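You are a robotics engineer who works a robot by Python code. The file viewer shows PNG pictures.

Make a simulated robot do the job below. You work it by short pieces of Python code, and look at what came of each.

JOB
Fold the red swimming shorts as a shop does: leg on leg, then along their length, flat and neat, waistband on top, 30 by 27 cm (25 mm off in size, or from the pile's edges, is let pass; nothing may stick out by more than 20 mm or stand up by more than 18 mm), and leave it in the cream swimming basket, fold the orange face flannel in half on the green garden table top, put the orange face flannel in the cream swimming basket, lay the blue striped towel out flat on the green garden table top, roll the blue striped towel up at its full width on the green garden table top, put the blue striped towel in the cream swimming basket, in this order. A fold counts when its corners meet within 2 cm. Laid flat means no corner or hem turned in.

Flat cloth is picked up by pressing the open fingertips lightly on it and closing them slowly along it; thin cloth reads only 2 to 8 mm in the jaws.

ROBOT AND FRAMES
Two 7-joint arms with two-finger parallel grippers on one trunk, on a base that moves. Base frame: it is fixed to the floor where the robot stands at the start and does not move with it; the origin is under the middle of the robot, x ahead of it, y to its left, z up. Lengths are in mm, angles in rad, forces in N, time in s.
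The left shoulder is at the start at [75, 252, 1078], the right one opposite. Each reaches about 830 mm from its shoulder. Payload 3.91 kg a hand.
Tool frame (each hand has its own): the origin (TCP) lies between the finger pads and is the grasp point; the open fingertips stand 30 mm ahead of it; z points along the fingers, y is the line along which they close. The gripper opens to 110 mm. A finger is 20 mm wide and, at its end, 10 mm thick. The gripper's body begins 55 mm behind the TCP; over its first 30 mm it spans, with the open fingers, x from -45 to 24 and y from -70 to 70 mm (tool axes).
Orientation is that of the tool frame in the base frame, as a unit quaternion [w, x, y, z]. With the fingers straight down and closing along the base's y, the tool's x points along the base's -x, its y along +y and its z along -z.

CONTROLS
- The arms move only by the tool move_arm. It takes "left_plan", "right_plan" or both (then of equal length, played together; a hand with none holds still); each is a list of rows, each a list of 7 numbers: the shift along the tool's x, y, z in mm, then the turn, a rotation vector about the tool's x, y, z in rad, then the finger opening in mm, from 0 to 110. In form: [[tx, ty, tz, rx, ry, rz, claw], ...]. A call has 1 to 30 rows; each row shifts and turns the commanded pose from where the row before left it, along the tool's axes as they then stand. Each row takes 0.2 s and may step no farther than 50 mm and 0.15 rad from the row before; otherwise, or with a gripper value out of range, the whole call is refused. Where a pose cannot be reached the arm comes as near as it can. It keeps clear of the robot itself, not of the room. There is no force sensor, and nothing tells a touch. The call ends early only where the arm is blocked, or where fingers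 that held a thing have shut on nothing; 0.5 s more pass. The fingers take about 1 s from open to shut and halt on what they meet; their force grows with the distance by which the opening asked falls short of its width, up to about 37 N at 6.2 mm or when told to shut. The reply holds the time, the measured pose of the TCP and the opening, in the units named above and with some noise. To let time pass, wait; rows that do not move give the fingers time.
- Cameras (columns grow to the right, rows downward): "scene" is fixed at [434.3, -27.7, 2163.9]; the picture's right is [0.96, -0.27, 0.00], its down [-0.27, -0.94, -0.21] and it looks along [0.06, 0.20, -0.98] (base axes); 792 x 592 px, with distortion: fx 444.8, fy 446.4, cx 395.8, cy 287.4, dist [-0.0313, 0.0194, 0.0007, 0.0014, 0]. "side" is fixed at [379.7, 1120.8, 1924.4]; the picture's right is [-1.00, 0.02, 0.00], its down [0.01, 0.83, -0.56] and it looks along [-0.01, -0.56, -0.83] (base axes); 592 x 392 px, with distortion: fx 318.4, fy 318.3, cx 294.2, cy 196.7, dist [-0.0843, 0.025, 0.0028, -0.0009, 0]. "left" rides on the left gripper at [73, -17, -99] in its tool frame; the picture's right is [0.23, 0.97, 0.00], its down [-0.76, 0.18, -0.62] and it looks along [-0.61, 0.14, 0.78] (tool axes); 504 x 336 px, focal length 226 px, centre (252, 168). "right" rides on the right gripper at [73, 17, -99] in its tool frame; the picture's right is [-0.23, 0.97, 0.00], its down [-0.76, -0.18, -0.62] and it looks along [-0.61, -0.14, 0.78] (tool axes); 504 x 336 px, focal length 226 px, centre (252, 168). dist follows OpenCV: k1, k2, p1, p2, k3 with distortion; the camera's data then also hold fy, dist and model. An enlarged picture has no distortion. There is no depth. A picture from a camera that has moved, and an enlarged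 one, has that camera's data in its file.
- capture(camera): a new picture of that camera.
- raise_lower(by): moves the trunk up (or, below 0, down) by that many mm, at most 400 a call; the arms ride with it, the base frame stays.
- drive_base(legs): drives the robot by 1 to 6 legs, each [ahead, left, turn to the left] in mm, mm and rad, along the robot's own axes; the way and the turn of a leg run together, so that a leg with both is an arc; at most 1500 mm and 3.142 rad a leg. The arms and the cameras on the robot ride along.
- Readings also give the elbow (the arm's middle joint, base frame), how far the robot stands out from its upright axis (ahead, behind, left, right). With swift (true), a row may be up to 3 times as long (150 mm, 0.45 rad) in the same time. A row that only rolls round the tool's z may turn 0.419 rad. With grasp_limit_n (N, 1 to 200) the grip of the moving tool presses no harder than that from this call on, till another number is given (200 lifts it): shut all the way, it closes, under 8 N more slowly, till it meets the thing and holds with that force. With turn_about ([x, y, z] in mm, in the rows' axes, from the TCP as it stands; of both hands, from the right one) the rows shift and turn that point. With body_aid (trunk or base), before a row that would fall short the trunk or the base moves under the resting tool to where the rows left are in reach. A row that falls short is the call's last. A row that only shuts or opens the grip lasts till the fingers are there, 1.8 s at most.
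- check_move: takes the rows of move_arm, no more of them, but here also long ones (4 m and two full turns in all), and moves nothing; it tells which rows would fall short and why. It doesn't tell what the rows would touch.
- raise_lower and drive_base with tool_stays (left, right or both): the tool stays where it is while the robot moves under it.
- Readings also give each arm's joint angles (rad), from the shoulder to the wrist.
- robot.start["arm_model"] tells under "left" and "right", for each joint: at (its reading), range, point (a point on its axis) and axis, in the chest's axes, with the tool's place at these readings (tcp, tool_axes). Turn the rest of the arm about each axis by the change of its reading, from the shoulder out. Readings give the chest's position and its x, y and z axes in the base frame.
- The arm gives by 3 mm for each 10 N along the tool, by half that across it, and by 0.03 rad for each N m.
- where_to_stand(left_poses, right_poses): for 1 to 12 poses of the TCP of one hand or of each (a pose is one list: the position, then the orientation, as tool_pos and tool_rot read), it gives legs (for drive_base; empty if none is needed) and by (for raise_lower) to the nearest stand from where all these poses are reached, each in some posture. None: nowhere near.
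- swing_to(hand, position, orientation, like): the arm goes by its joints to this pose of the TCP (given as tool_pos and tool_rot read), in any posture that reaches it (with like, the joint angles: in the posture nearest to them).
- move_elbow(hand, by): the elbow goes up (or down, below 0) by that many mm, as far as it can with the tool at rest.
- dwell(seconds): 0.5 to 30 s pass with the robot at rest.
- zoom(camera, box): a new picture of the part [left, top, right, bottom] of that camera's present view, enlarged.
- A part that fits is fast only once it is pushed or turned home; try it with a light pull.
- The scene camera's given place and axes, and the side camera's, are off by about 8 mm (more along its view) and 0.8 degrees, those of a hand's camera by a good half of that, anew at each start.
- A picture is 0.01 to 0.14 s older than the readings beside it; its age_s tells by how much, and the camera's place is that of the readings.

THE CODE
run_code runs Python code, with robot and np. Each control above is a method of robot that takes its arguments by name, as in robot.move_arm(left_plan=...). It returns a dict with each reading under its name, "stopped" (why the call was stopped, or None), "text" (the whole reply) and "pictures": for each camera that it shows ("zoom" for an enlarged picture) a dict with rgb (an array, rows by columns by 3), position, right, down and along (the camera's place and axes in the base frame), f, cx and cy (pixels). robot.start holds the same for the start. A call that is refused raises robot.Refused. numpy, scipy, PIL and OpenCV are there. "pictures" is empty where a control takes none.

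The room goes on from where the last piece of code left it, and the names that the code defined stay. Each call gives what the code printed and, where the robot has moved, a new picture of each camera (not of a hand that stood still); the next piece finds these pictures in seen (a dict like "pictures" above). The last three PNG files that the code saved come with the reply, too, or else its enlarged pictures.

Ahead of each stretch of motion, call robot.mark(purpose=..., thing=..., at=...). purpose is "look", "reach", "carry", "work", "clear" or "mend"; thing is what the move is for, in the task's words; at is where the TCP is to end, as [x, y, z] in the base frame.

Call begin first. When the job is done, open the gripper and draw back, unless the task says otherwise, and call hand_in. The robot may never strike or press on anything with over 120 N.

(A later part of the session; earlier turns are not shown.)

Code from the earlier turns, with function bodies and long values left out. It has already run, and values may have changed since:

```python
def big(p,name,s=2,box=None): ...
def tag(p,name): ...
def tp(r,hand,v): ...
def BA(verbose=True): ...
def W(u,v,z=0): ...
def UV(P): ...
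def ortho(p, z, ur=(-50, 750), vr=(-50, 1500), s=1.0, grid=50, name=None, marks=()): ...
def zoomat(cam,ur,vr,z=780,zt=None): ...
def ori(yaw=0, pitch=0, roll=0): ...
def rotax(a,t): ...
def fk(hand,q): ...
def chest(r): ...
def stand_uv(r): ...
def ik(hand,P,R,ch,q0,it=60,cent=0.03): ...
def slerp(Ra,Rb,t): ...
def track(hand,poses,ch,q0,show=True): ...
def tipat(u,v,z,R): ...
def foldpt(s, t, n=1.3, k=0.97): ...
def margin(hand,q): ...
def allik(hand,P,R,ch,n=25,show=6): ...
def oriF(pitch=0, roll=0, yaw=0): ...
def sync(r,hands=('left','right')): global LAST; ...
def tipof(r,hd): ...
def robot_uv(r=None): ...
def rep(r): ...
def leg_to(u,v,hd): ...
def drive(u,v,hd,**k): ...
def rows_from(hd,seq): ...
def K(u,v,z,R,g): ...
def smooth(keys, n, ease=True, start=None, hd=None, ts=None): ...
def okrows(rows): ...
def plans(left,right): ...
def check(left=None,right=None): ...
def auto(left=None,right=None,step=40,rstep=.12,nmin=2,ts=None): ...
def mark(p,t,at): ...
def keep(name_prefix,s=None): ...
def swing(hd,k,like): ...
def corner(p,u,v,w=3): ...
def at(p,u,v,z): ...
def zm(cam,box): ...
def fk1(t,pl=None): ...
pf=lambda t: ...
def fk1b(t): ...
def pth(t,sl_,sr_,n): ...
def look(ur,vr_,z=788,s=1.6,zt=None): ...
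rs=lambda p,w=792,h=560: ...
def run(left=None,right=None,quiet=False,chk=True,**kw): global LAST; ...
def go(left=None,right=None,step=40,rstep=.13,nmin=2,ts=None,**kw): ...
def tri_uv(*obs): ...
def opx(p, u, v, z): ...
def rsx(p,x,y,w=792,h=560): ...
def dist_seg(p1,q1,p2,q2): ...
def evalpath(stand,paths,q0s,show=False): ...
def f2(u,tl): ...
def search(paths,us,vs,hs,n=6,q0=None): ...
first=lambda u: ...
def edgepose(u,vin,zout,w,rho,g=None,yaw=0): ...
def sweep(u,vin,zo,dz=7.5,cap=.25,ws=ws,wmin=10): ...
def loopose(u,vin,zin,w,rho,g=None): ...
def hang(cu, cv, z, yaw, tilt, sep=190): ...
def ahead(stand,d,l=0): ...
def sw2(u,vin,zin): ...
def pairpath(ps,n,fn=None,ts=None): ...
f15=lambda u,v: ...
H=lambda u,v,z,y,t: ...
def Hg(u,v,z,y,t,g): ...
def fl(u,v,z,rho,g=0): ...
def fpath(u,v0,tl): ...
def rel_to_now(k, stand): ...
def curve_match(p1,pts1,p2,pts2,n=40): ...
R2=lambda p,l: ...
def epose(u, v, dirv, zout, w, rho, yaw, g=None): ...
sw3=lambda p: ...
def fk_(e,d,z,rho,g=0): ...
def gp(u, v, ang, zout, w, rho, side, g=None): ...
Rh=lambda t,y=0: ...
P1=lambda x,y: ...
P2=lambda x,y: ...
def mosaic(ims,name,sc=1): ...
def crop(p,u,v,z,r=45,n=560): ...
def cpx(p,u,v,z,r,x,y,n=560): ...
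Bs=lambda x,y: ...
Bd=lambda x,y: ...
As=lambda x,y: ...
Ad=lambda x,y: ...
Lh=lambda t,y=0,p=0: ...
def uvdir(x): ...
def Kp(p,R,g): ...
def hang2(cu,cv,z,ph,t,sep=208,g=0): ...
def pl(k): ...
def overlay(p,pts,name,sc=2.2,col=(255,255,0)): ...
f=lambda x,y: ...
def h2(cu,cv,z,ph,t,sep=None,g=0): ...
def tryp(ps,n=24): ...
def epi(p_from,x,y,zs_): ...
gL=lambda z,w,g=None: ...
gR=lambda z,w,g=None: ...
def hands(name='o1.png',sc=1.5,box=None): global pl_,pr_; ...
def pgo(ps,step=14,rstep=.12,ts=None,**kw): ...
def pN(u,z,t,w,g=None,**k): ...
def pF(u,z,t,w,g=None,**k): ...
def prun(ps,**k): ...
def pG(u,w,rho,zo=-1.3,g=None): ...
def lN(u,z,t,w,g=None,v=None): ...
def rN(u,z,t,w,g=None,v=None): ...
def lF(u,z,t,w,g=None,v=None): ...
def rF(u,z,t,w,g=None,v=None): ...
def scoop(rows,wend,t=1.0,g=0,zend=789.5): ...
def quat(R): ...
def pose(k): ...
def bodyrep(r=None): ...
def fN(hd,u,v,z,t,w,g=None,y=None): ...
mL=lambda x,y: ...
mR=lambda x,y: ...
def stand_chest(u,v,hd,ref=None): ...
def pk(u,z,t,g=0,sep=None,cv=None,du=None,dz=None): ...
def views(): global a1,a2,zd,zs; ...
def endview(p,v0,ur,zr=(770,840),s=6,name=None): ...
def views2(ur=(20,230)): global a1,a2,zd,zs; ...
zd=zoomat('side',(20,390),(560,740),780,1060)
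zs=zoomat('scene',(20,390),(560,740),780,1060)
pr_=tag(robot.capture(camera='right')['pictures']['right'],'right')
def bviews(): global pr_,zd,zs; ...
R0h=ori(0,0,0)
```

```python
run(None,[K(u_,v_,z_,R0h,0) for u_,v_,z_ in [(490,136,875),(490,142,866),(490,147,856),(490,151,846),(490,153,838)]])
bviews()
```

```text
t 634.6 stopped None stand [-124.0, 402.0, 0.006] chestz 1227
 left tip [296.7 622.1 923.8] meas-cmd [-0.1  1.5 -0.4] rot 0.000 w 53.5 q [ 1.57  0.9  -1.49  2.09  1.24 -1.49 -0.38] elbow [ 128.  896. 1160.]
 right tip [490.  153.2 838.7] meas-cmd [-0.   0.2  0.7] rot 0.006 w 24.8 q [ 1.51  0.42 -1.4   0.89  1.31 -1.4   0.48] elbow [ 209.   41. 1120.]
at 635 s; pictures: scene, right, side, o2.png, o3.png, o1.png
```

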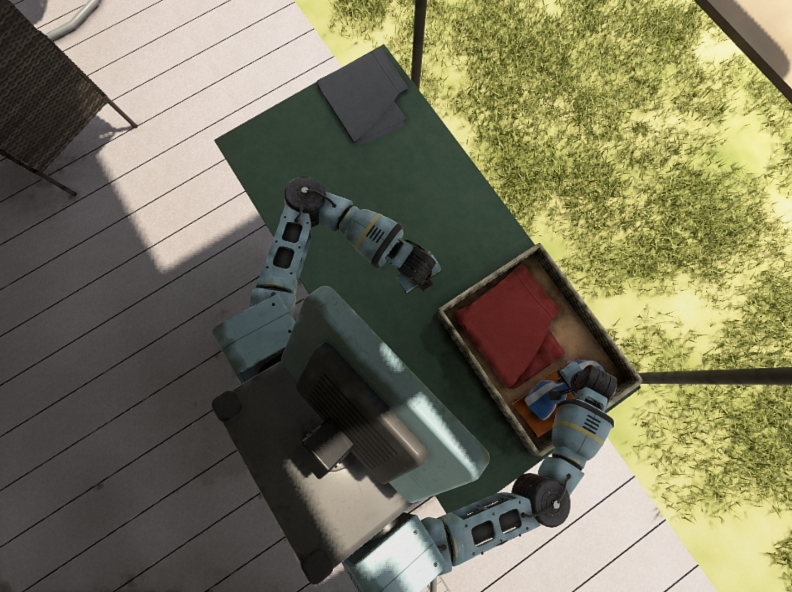

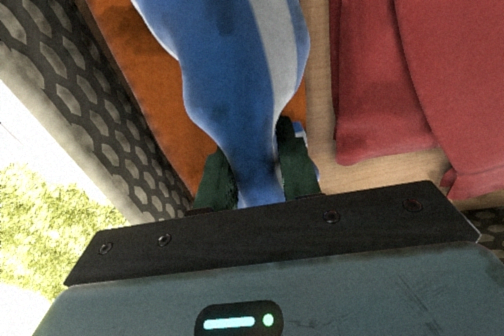

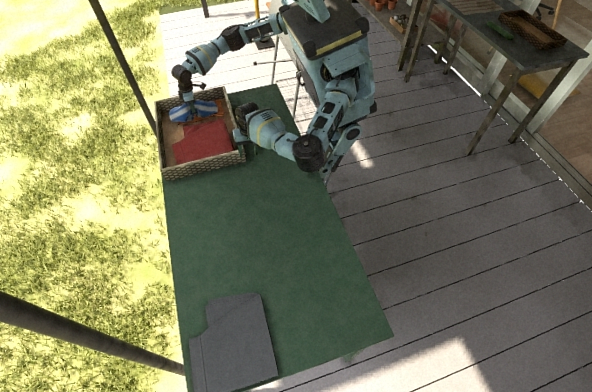

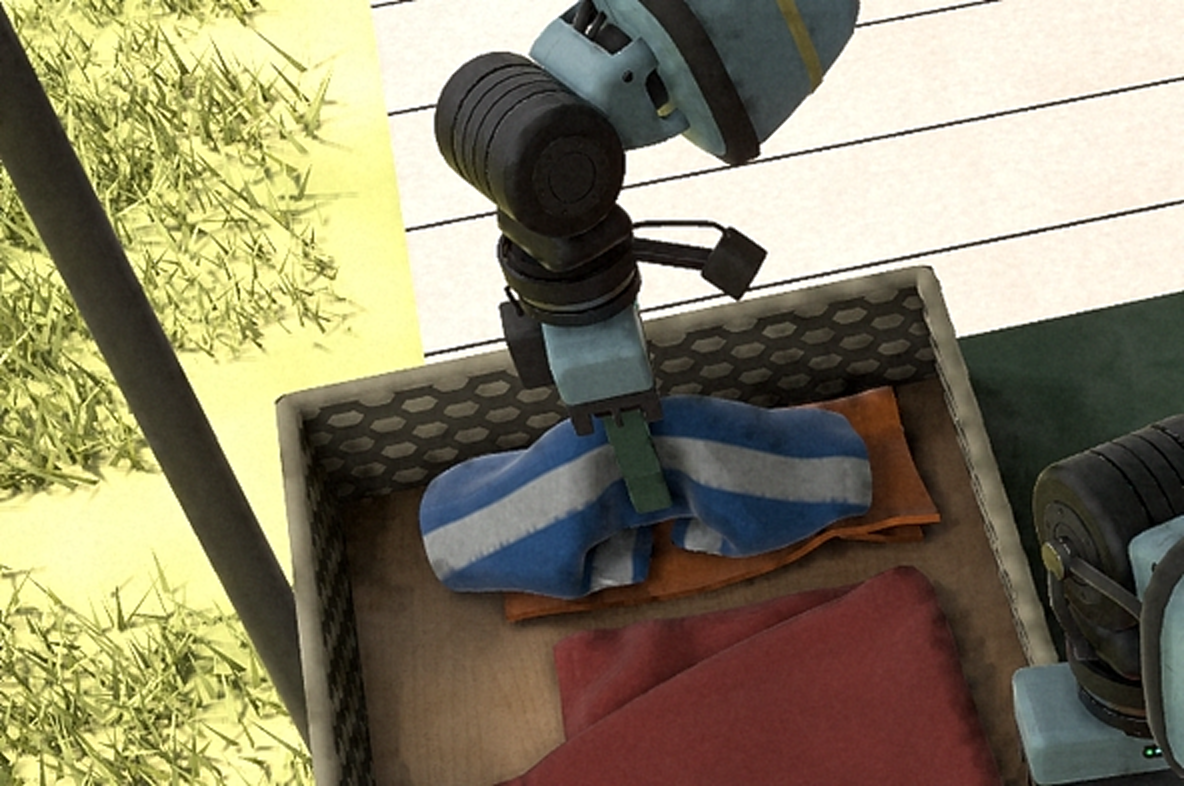

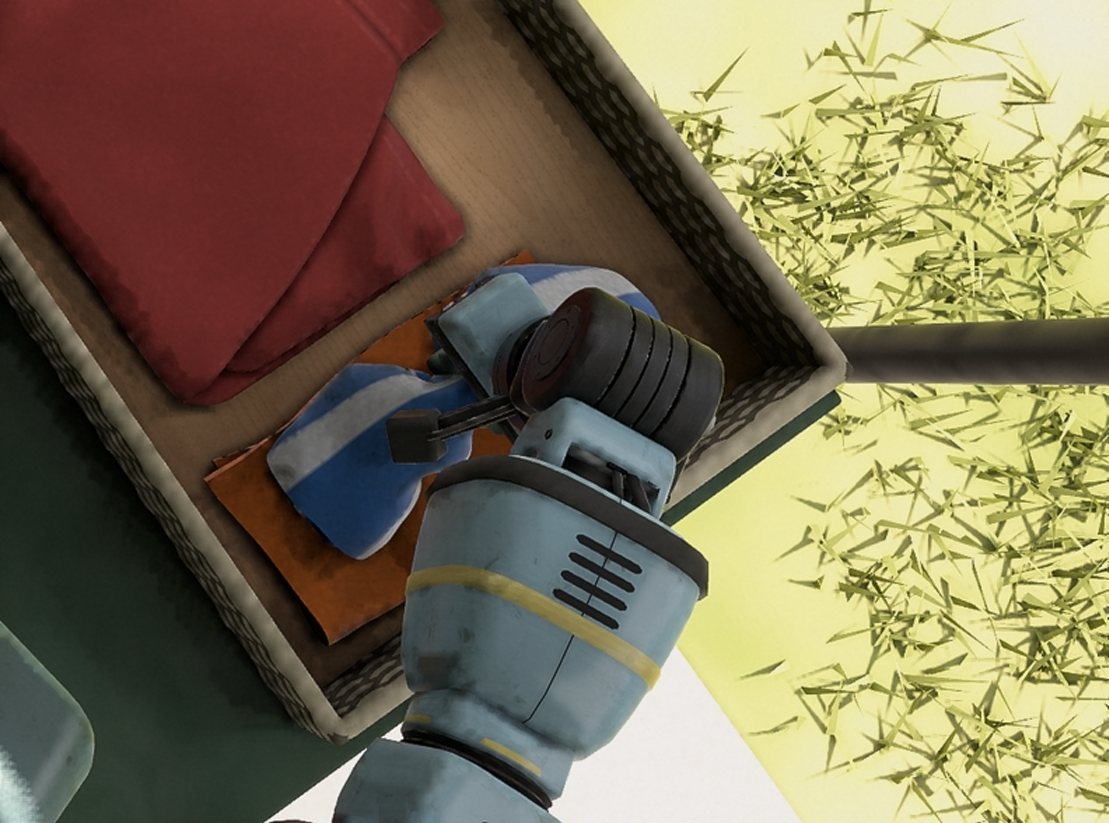

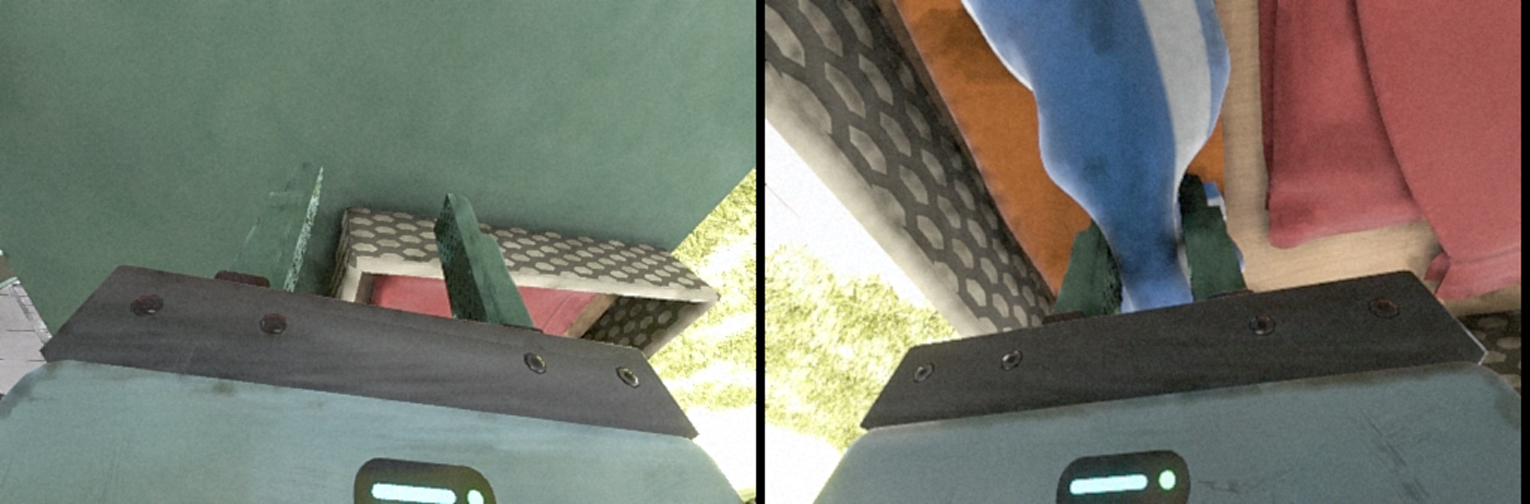

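```python
print('near s384',tri_uv((zd,868/2,458/2),(zs,285/1.4,492/1.4)))
print('near s409',tri_uv((zd,870/2,503/2),(zs,268/1.4,455/1.4)))
print('near front corner',[at(zs,358/1.4,558/1.4,z_) for z_ in (810,825)])
print('far s409 (side)',[at(zd,438/2,578/2,z_) for z_ in (815,830,845)],'far s384',[at(zd,421/2,533/2,z_) for z_ in (825,840,850)])
z7=zoomat('side',(330,660),(90,210),790,860);big(z7,'o2.png',2.4)
ortho(zs,825,(300,690),(20,260),2.6,name='o1.png',grid=20)
pr_=tag(robot.capture(camera='right')['pictures']['right'],'right');big(pr_,'o3.png',2.4)
```

```text
near s384 (array([368.5, 153.7, 825. ]), [0.5, 0.5])
near s409 (array([375. , 173.8, 810.4]), [0.5, 0.5])
near front corner [array([385. ,  96.5, 810. ]), array([381.6, 100.2, 825. ])]
far s409 (side) [array([616.7, 164.1, 815. ]), array([613.5, 182.5, 830. ]), array([610.2, 200.9, 845. ])] far s384 [array([620.2, 135.9, 825. ]), array([616.9, 154.9, 840. ]), array([614.6, 167.5, 850. ])]
at 635 s; pictures: o2.png, o1.png, o3.png
```

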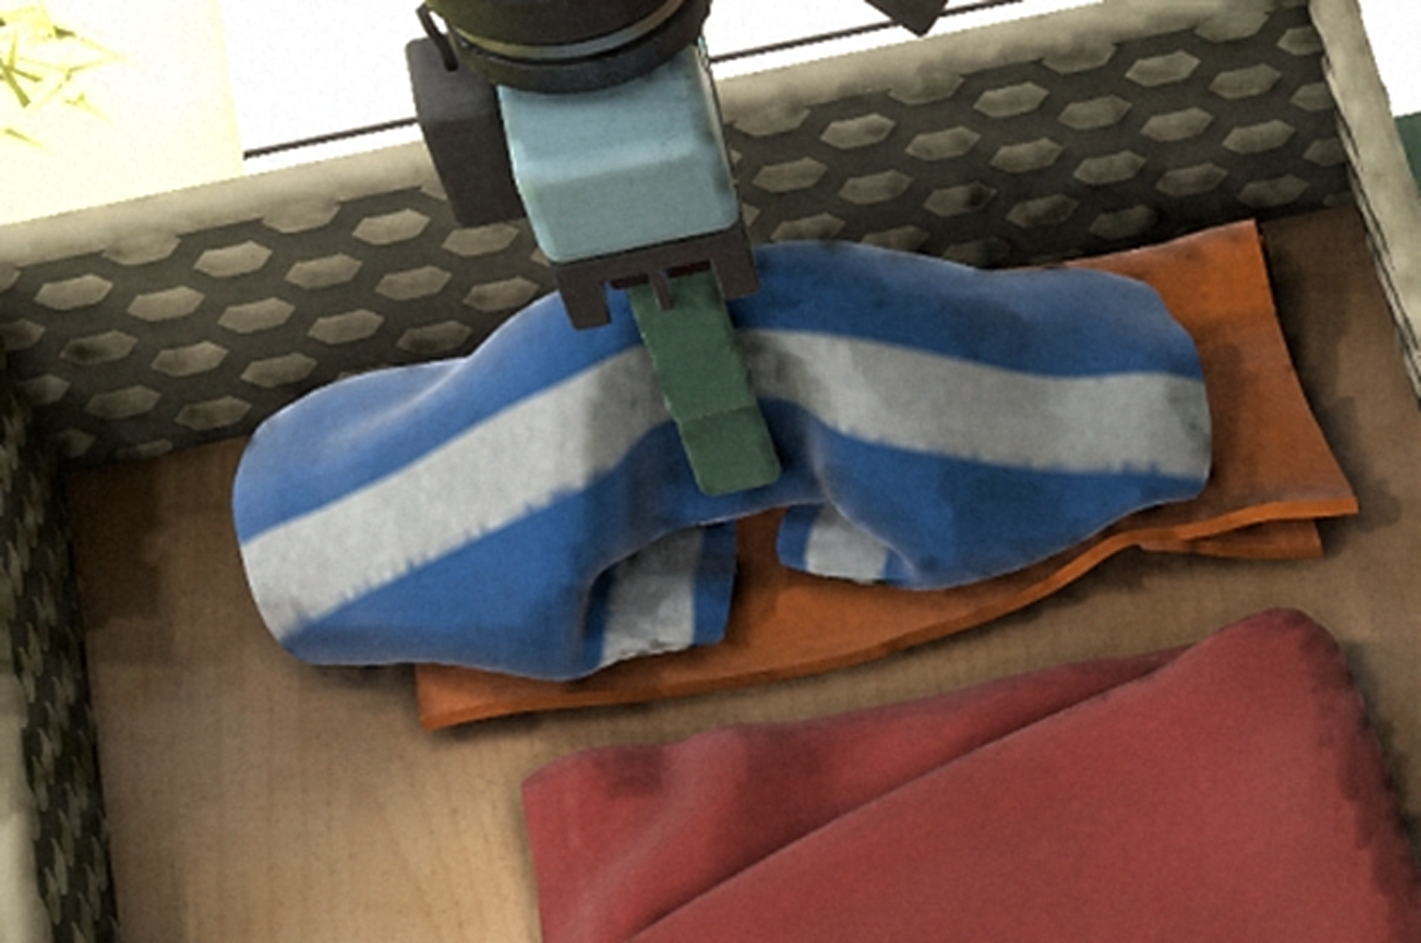

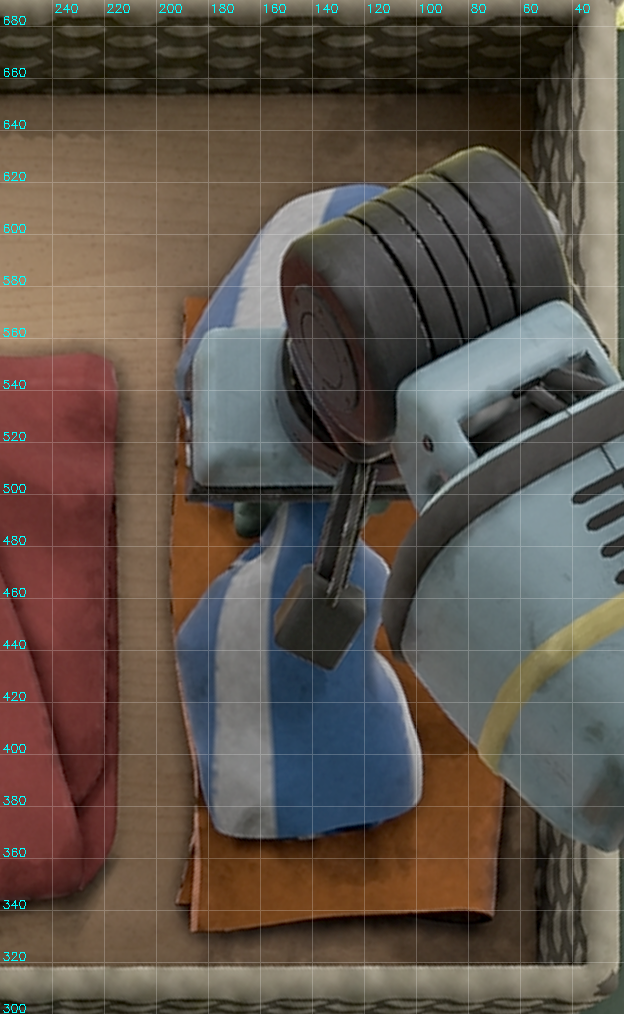

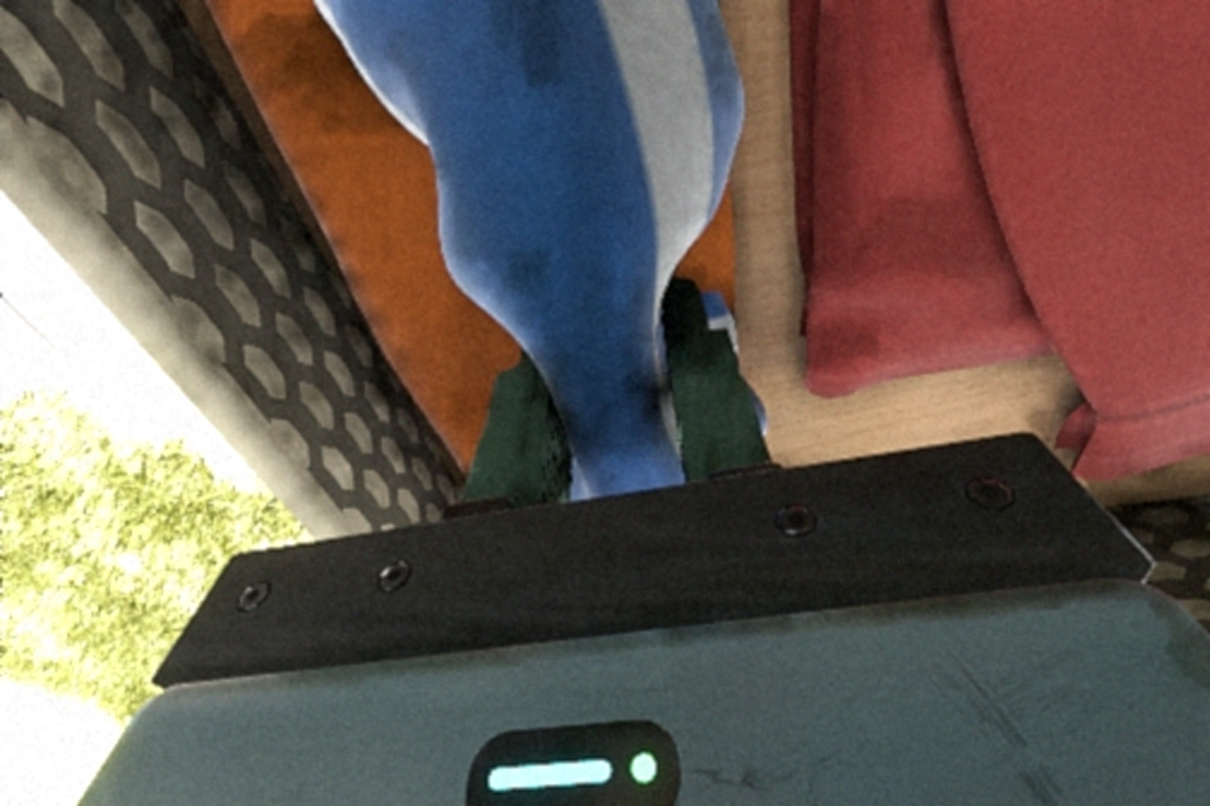

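```python
mark('mend','blue striped towel',W(517,149,817))
run(None,[K(u_,v_,z_,ori(y_,p_,0),0) for u_,v_,z_,p_,y_ in [(493,150,848,.08,-.03),(498,146,861,.2,-.09),(504,141,874,.32,-.15),(509,137,885,.44,-.2),(512,135,891,.54,-.23),(514,135,890,.58,-.24)]])
bviews()
```

```text
t 636.2 stopped None stand [-124.0, 402.0, 0.008] chestz 1227
 left tip [296.8 622.2 923.7] meas-cmd [-0.1  1.6 -0.5] rot 0.000 w 53.5 q [ 1.57  0.9  -1.49  2.09  1.24 -1.49 -0.38] elbow [ 128.  896. 1160.]
 right tip [513.4 135.9 891.6] meas-cmd [-0.6  0.8  1.6] rot 0.005 w 24.8 q [ 1.49  0.69 -1.46  1.5   0.76 -1.18  1.21] elbow [ 169.  -38. 1126.]
at 637 s; pictures: scene, right, side, o2.png, o3.png, o1.png
```

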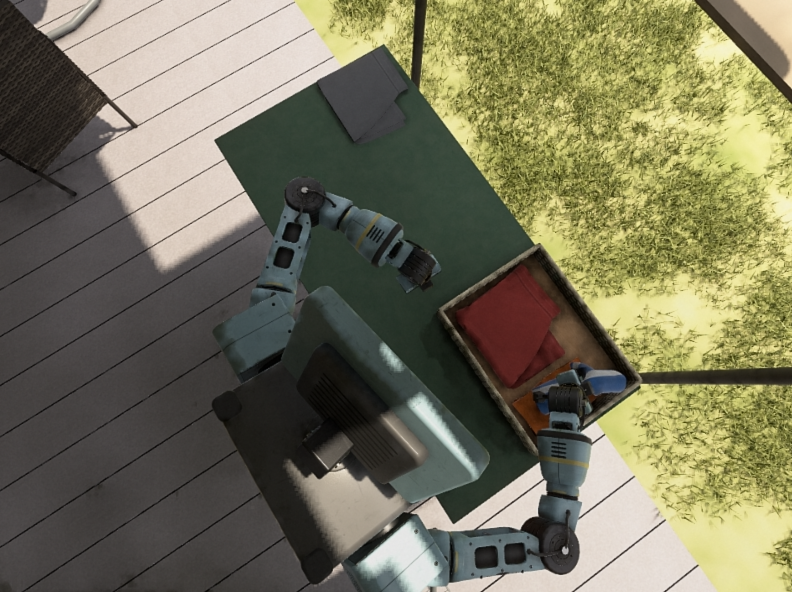

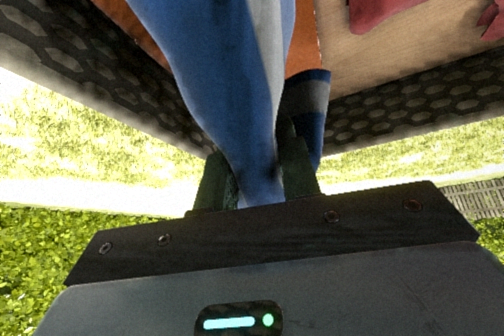

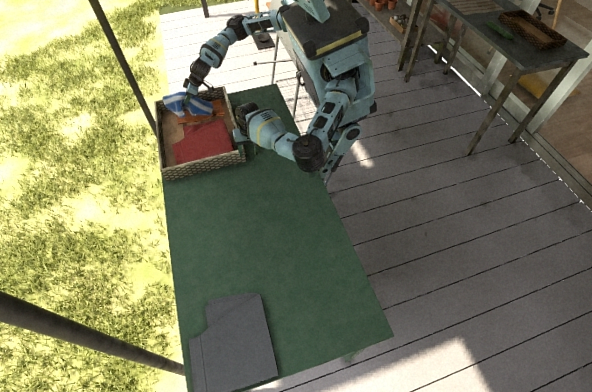

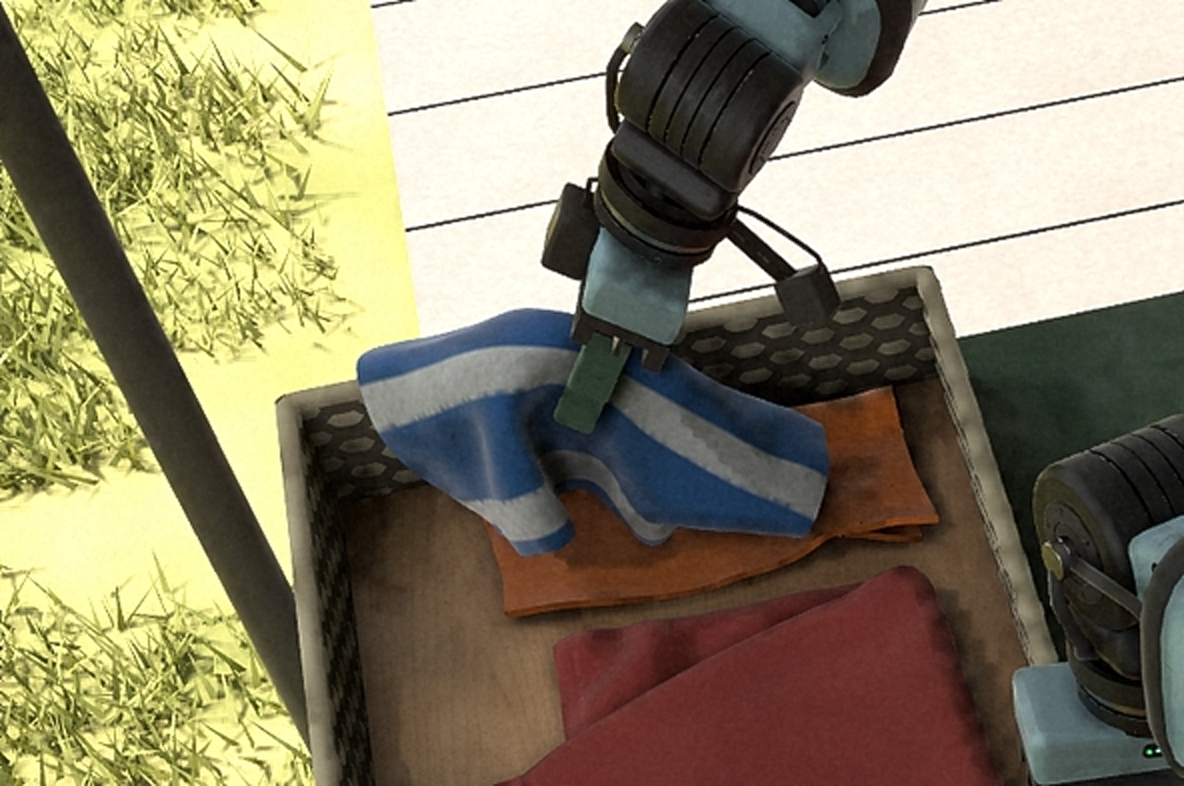

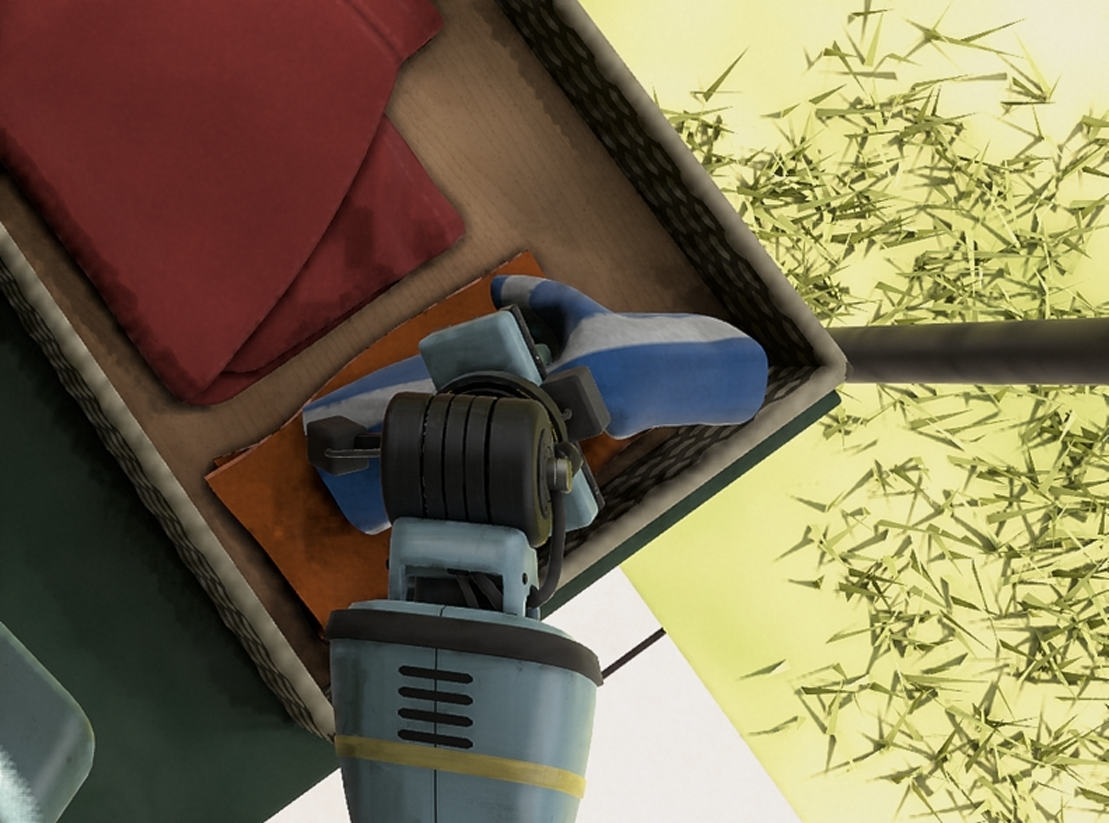

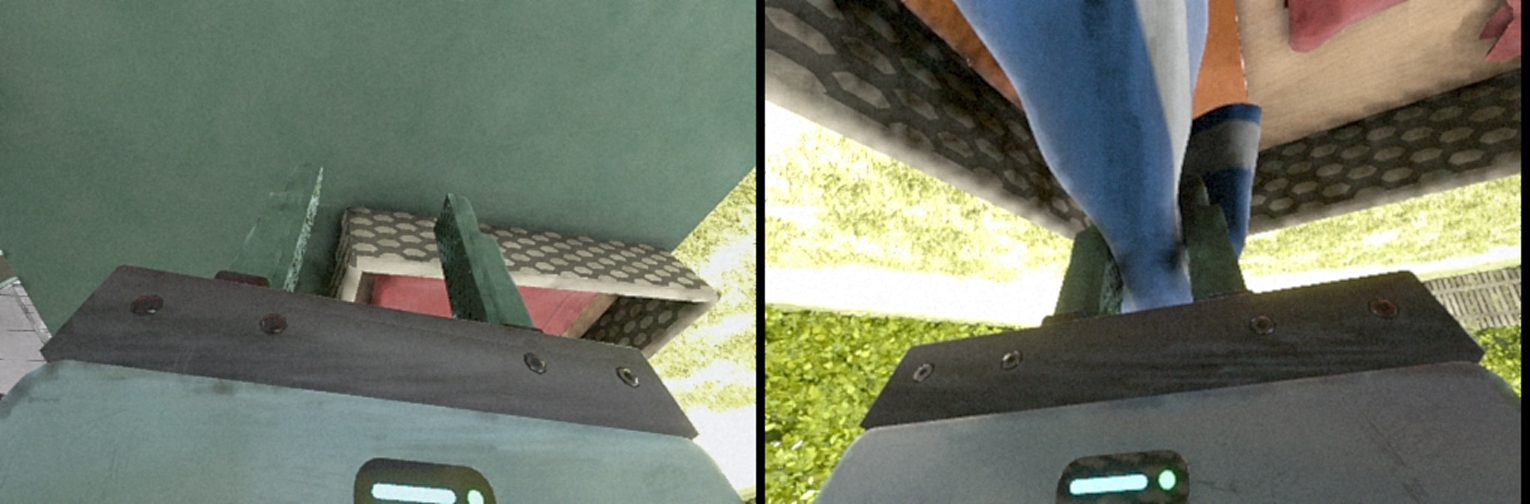

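```python
for nm,pa,pb in [('far s384',(360,385),(753,338)),('far s409',(383,432),(718,319)),('lobe',(535,554),(497,278)),('near s384',(828,478),(310,436)),('near s409',(812,520),(303,408))]:
    print(nm,tri_uv((zd,pa[0]/2,pa[1]/2),(zs,pb[0]/1.4,pb[1]/1.4)))
print([at(zs,745/1.4,423/1.4,z_) for z_ in (830,850,870)],[at(zs,767/1.4,370/1.4,z_) for z_ in (850,870,890)])
z7=zoomat('side',(350,670),(80,210),790,920);big(z7,'o2.png',2.4)
z8=zoomat('scene',(480,690),(40,220),790,920);big(z8,'o3.png',1.6)
```

```text
far s384 (array([626.4,  90.8, 894.8]), [0.7, 0.7])
far s409 (array([624. , 105.1, 873.4]), [2.1, 2.1])
lobe (array([554.2, 184.2, 830.6]), [5.7, 5.7])
near s384 (array([395.4, 173.9, 834.5]), [2.0, 2.0])
near s409 (array([408.3, 185.4, 816.6]), [0.2, 0.2])
[array([619.8,  37.6, 830. ]), array([611.7,  43.4, 850. ]), array([603.5,  49.2, 870. ])] [array([641.8,  60. , 850. ]), array([633.2,  65.5, 870. ]), array([624.5,  71.1, 890. ])]
at 637 s; pictures: o2.png, o3.png
```

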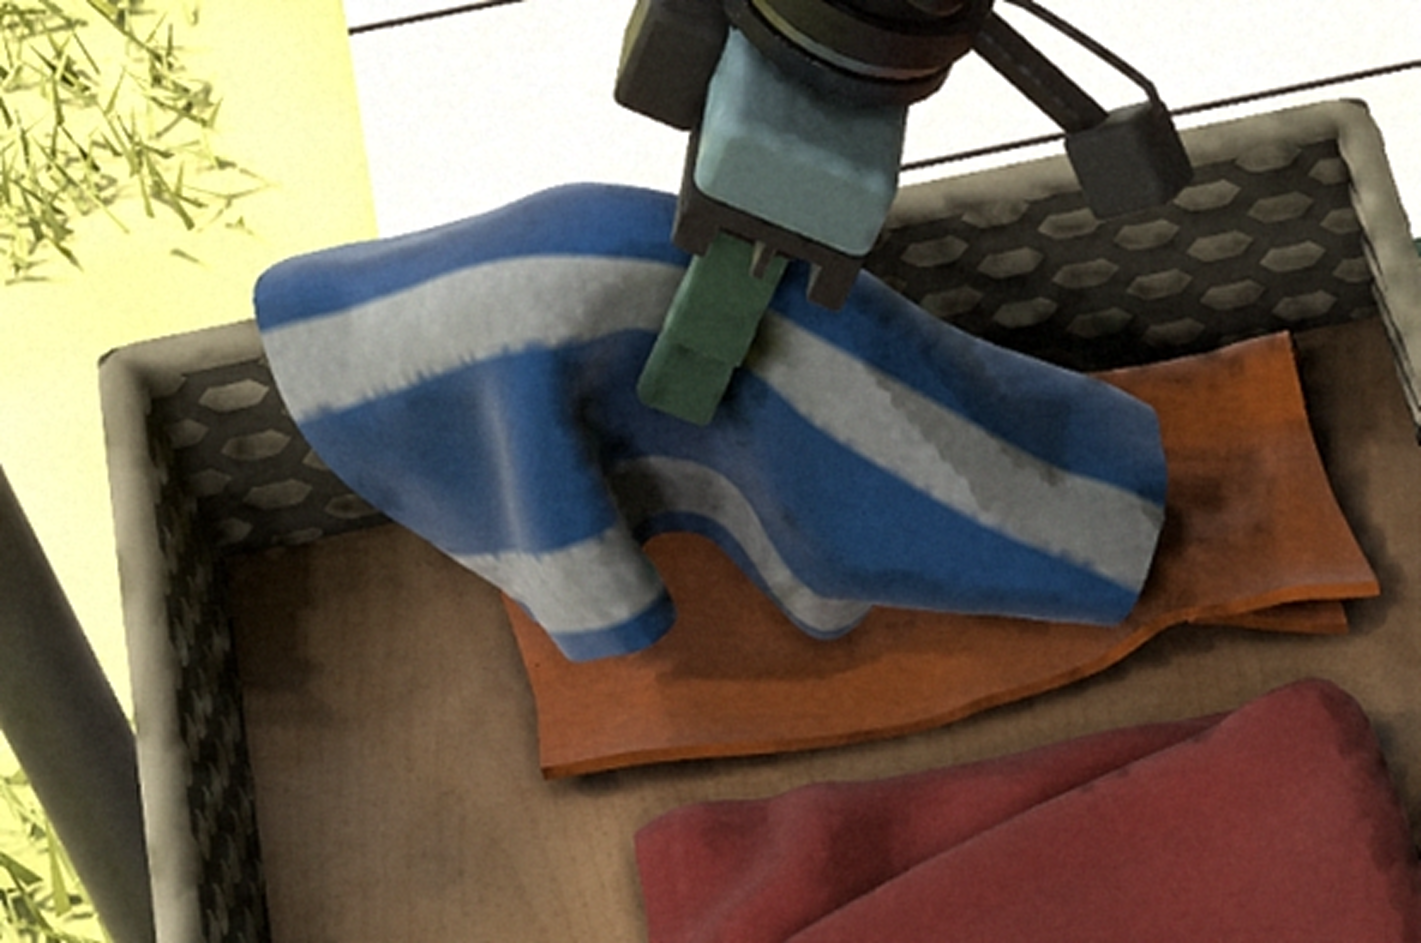

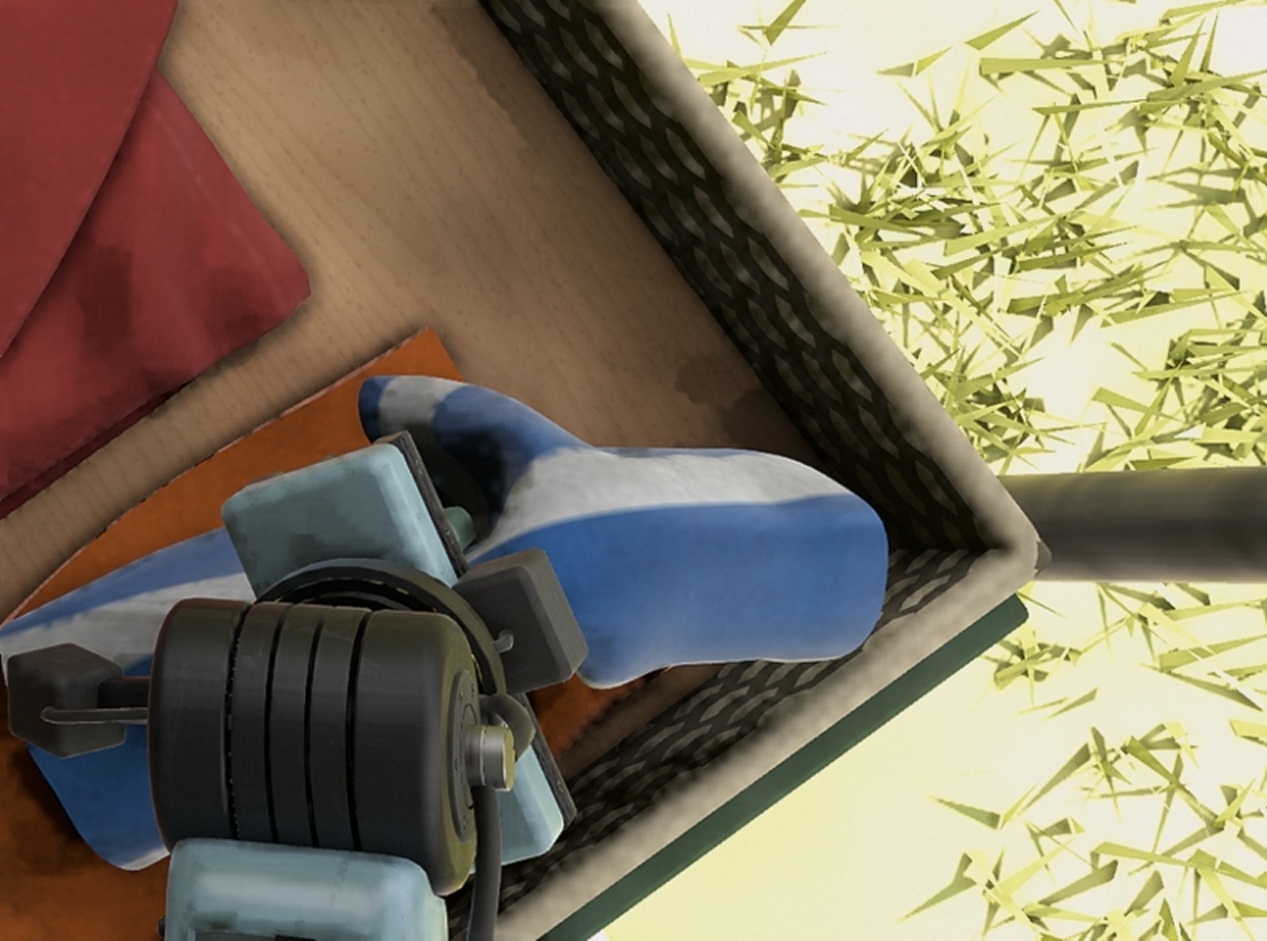

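```python
mark('mend','blue striped towel',W(502,128,812))
run(None,[K(u_,v_,z_,ori(y_,p_,0),0) for u_,v_,z_,p_,y_ in [(508,132,902,.49,-.19),(498,126,917,.38,-.12),(484,119,930,.26,-.04),(469,112,940,.15,.04),(456,107,944,.07,.1),(448,104,942,.04,.12)]])
bviews()
```

```text
t 639.4 stopped None stand [-124.0, 402.0, 0.006] chestz 1226
 left tip [296.8 622.1 923.6] meas-cmd [-0.1  1.5 -0.6] rot 0.000 w 53.5 q [ 1.57  0.9  -1.49  2.09  1.24 -1.49 -0.38] elbow [ 128.  896. 1159.]
 right tip [448.3 104.7 942.7] meas-cmd [0.2 0.7 0.7] rot 0.002 w 24.8 q [ 1.65  0.73 -1.41  1.36  1.4  -1.52  0.5 ] elbow [ 172.  -51. 1171.]
at 641 s; pictures: scene, right, side, o2.png, o3.png, o1.png
```

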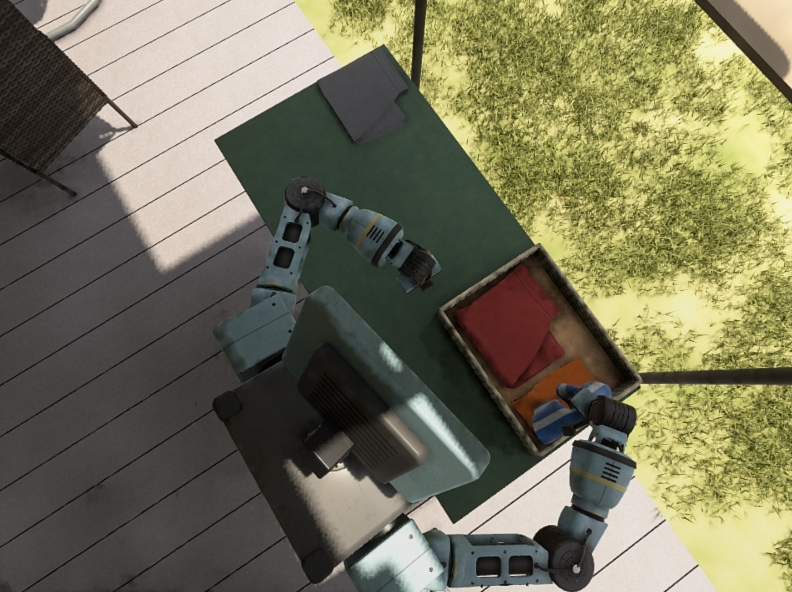

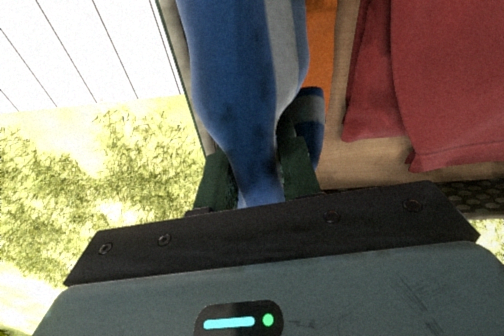

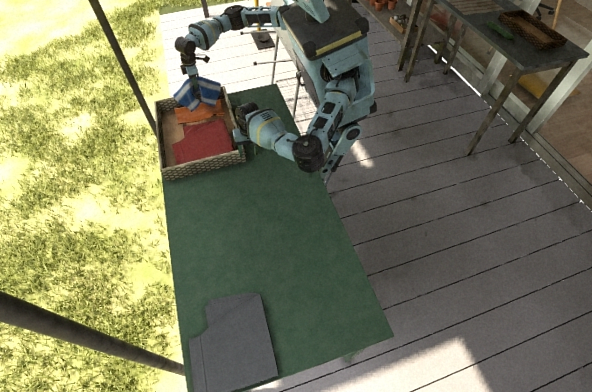

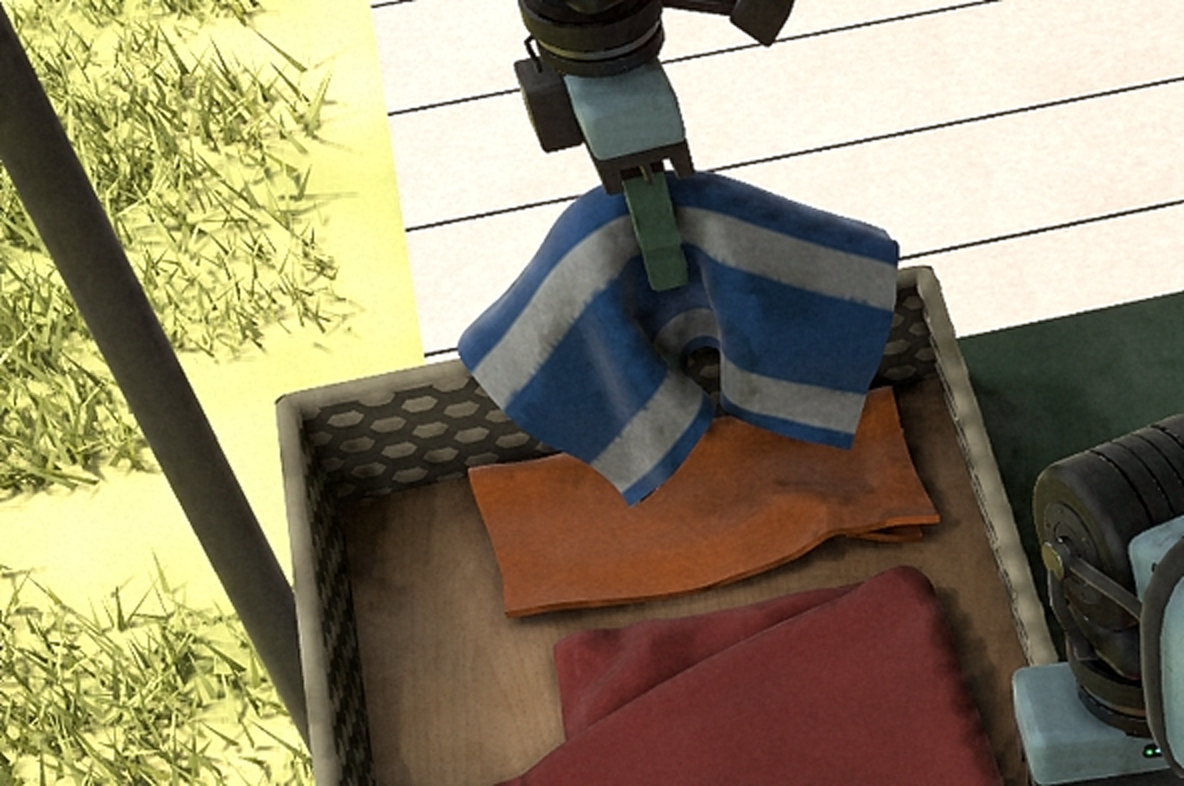

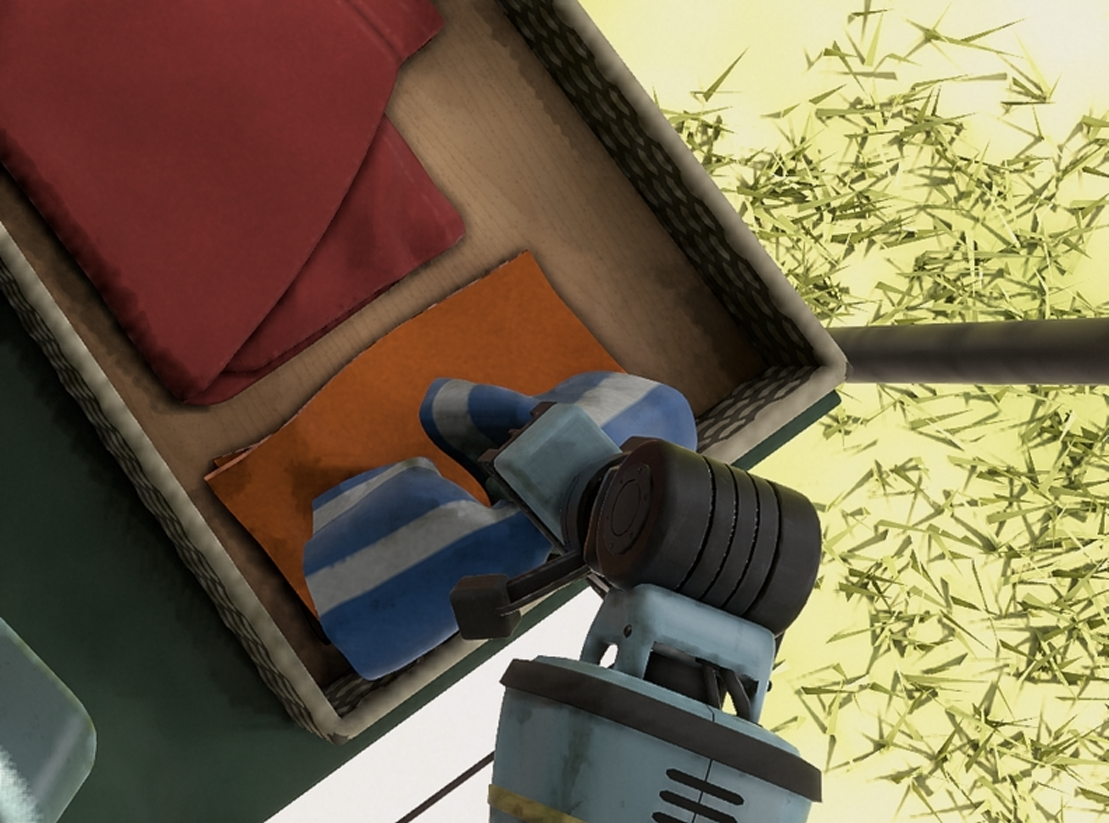

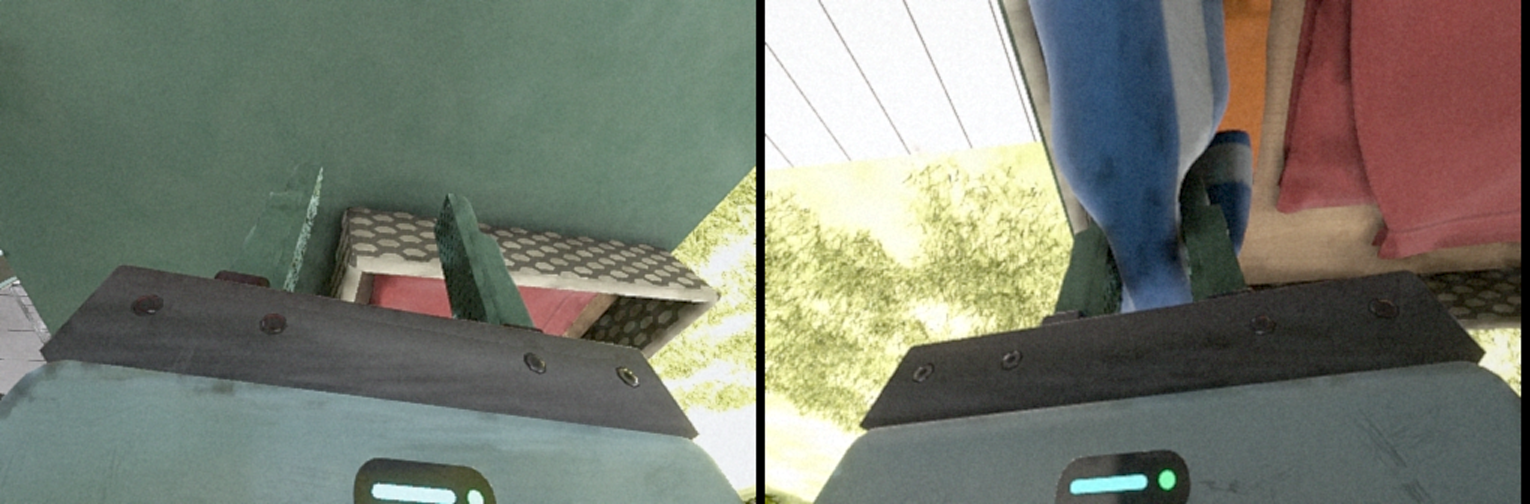

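```python
for nm,pa,pb in [('near s384',(896,263),(320,617)),('near s409',(894,308),(304,578)),('near s464',(864,395),(314,530)),('near corner',(852,448),(313,503)),('far s409',(503,408),(600,372)),('far s384',(470,371),(660,385)),('far lobe',(680,470),(432,385))]:
    print(nm,tri_uv((zd,pa[0]/2,pa[1]/2),(zs,pb[0]/1.4,pb[1]/1.4)))
print('near front',[at(zs,370/1.4,680/1.4,z_) for z_ in (880,900,920)],'far front',[at(zs,696/1.4,440/1.4,z_) for z_ in (850,870,890)])
print('far corner',[at(zd,632/2,504/2,z_) for z_ in (797,805,815)])
```

```text
near s384 (array([325.5, 108.2, 914.5]), [0.4, 0.4])
near s409 (array([333.3, 125.8, 899.1]), [0.1, 0.1])
near s464 (array([362.6, 133.3, 852.6]), [0.8, 0.8])
near corner (array([377.3, 139.7, 823.7]), [1.1, 1.1])
far s409 (array([551.4, 118.9, 880.2]), [3.7, 3.7])
far s384 (array([566.4,  99. , 894.9]), [0.2, 0.2])
far lobe (array([471.3, 160.5, 849.6]), [0.1, 0.1])
near front [array([335.2,  57.4, 880. ]), array([331.2,  63.1, 900. ]), array([327.1,  68.8, 920. ])] far front [array([581.5,  51.5, 850. ]), array([573.8,  57.1, 870. ]), array([566.1,  62.8, 890. ])]
far corner [array([506.8, 114.4, 797. ]), array([505.8, 124.4, 805. ]), array([504.7, 137. , 815. ])]
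at 641 s; pictures: none, as the robot has not moved
```

```python
run(None,[K(u_,v_,z_,ori(y_,p_,0),0) for u_,v_,z_,p_,y_ in [(447,101,931,.04,.12),(446,102,918,.06,.1),(445,109,906,.09,.05),(445,117,894,.13,-.02),(447,124,883,.17,-.08),(455,127,872,.25,-.09),(467,129,860,.33,-.09),(479,130,847,.4,-.08),(490,131,834,.44,-.07),(498,132,822,.44,-.06),(503,132,813,.38,-.05)]])
bviews()
```

```text
t 644.0 stopped None stand [-124.0, 402.0, 0.006] chestz 1227
 left tip [296.6 622.2 923.6] meas-cmd [-0.3  1.7 -0.6] rot 0.000 w 53.5 q [ 1.57  0.9  -1.49  2.09  1.24 -1.49 -0.38] elbow [ 128.  896. 1160.]
 right tip [502.5 132.2 815.1] meas-cmd [-0.6  0.3  2. ] rot 0.006 w 24.8 q [ 1.42  0.63 -1.48  1.27  0.99 -1.04  0.83] elbow [ 171.  -22. 1105.]
at 644 s; pictures: scene, right, side, o2.png, o3.png, o1.png
```

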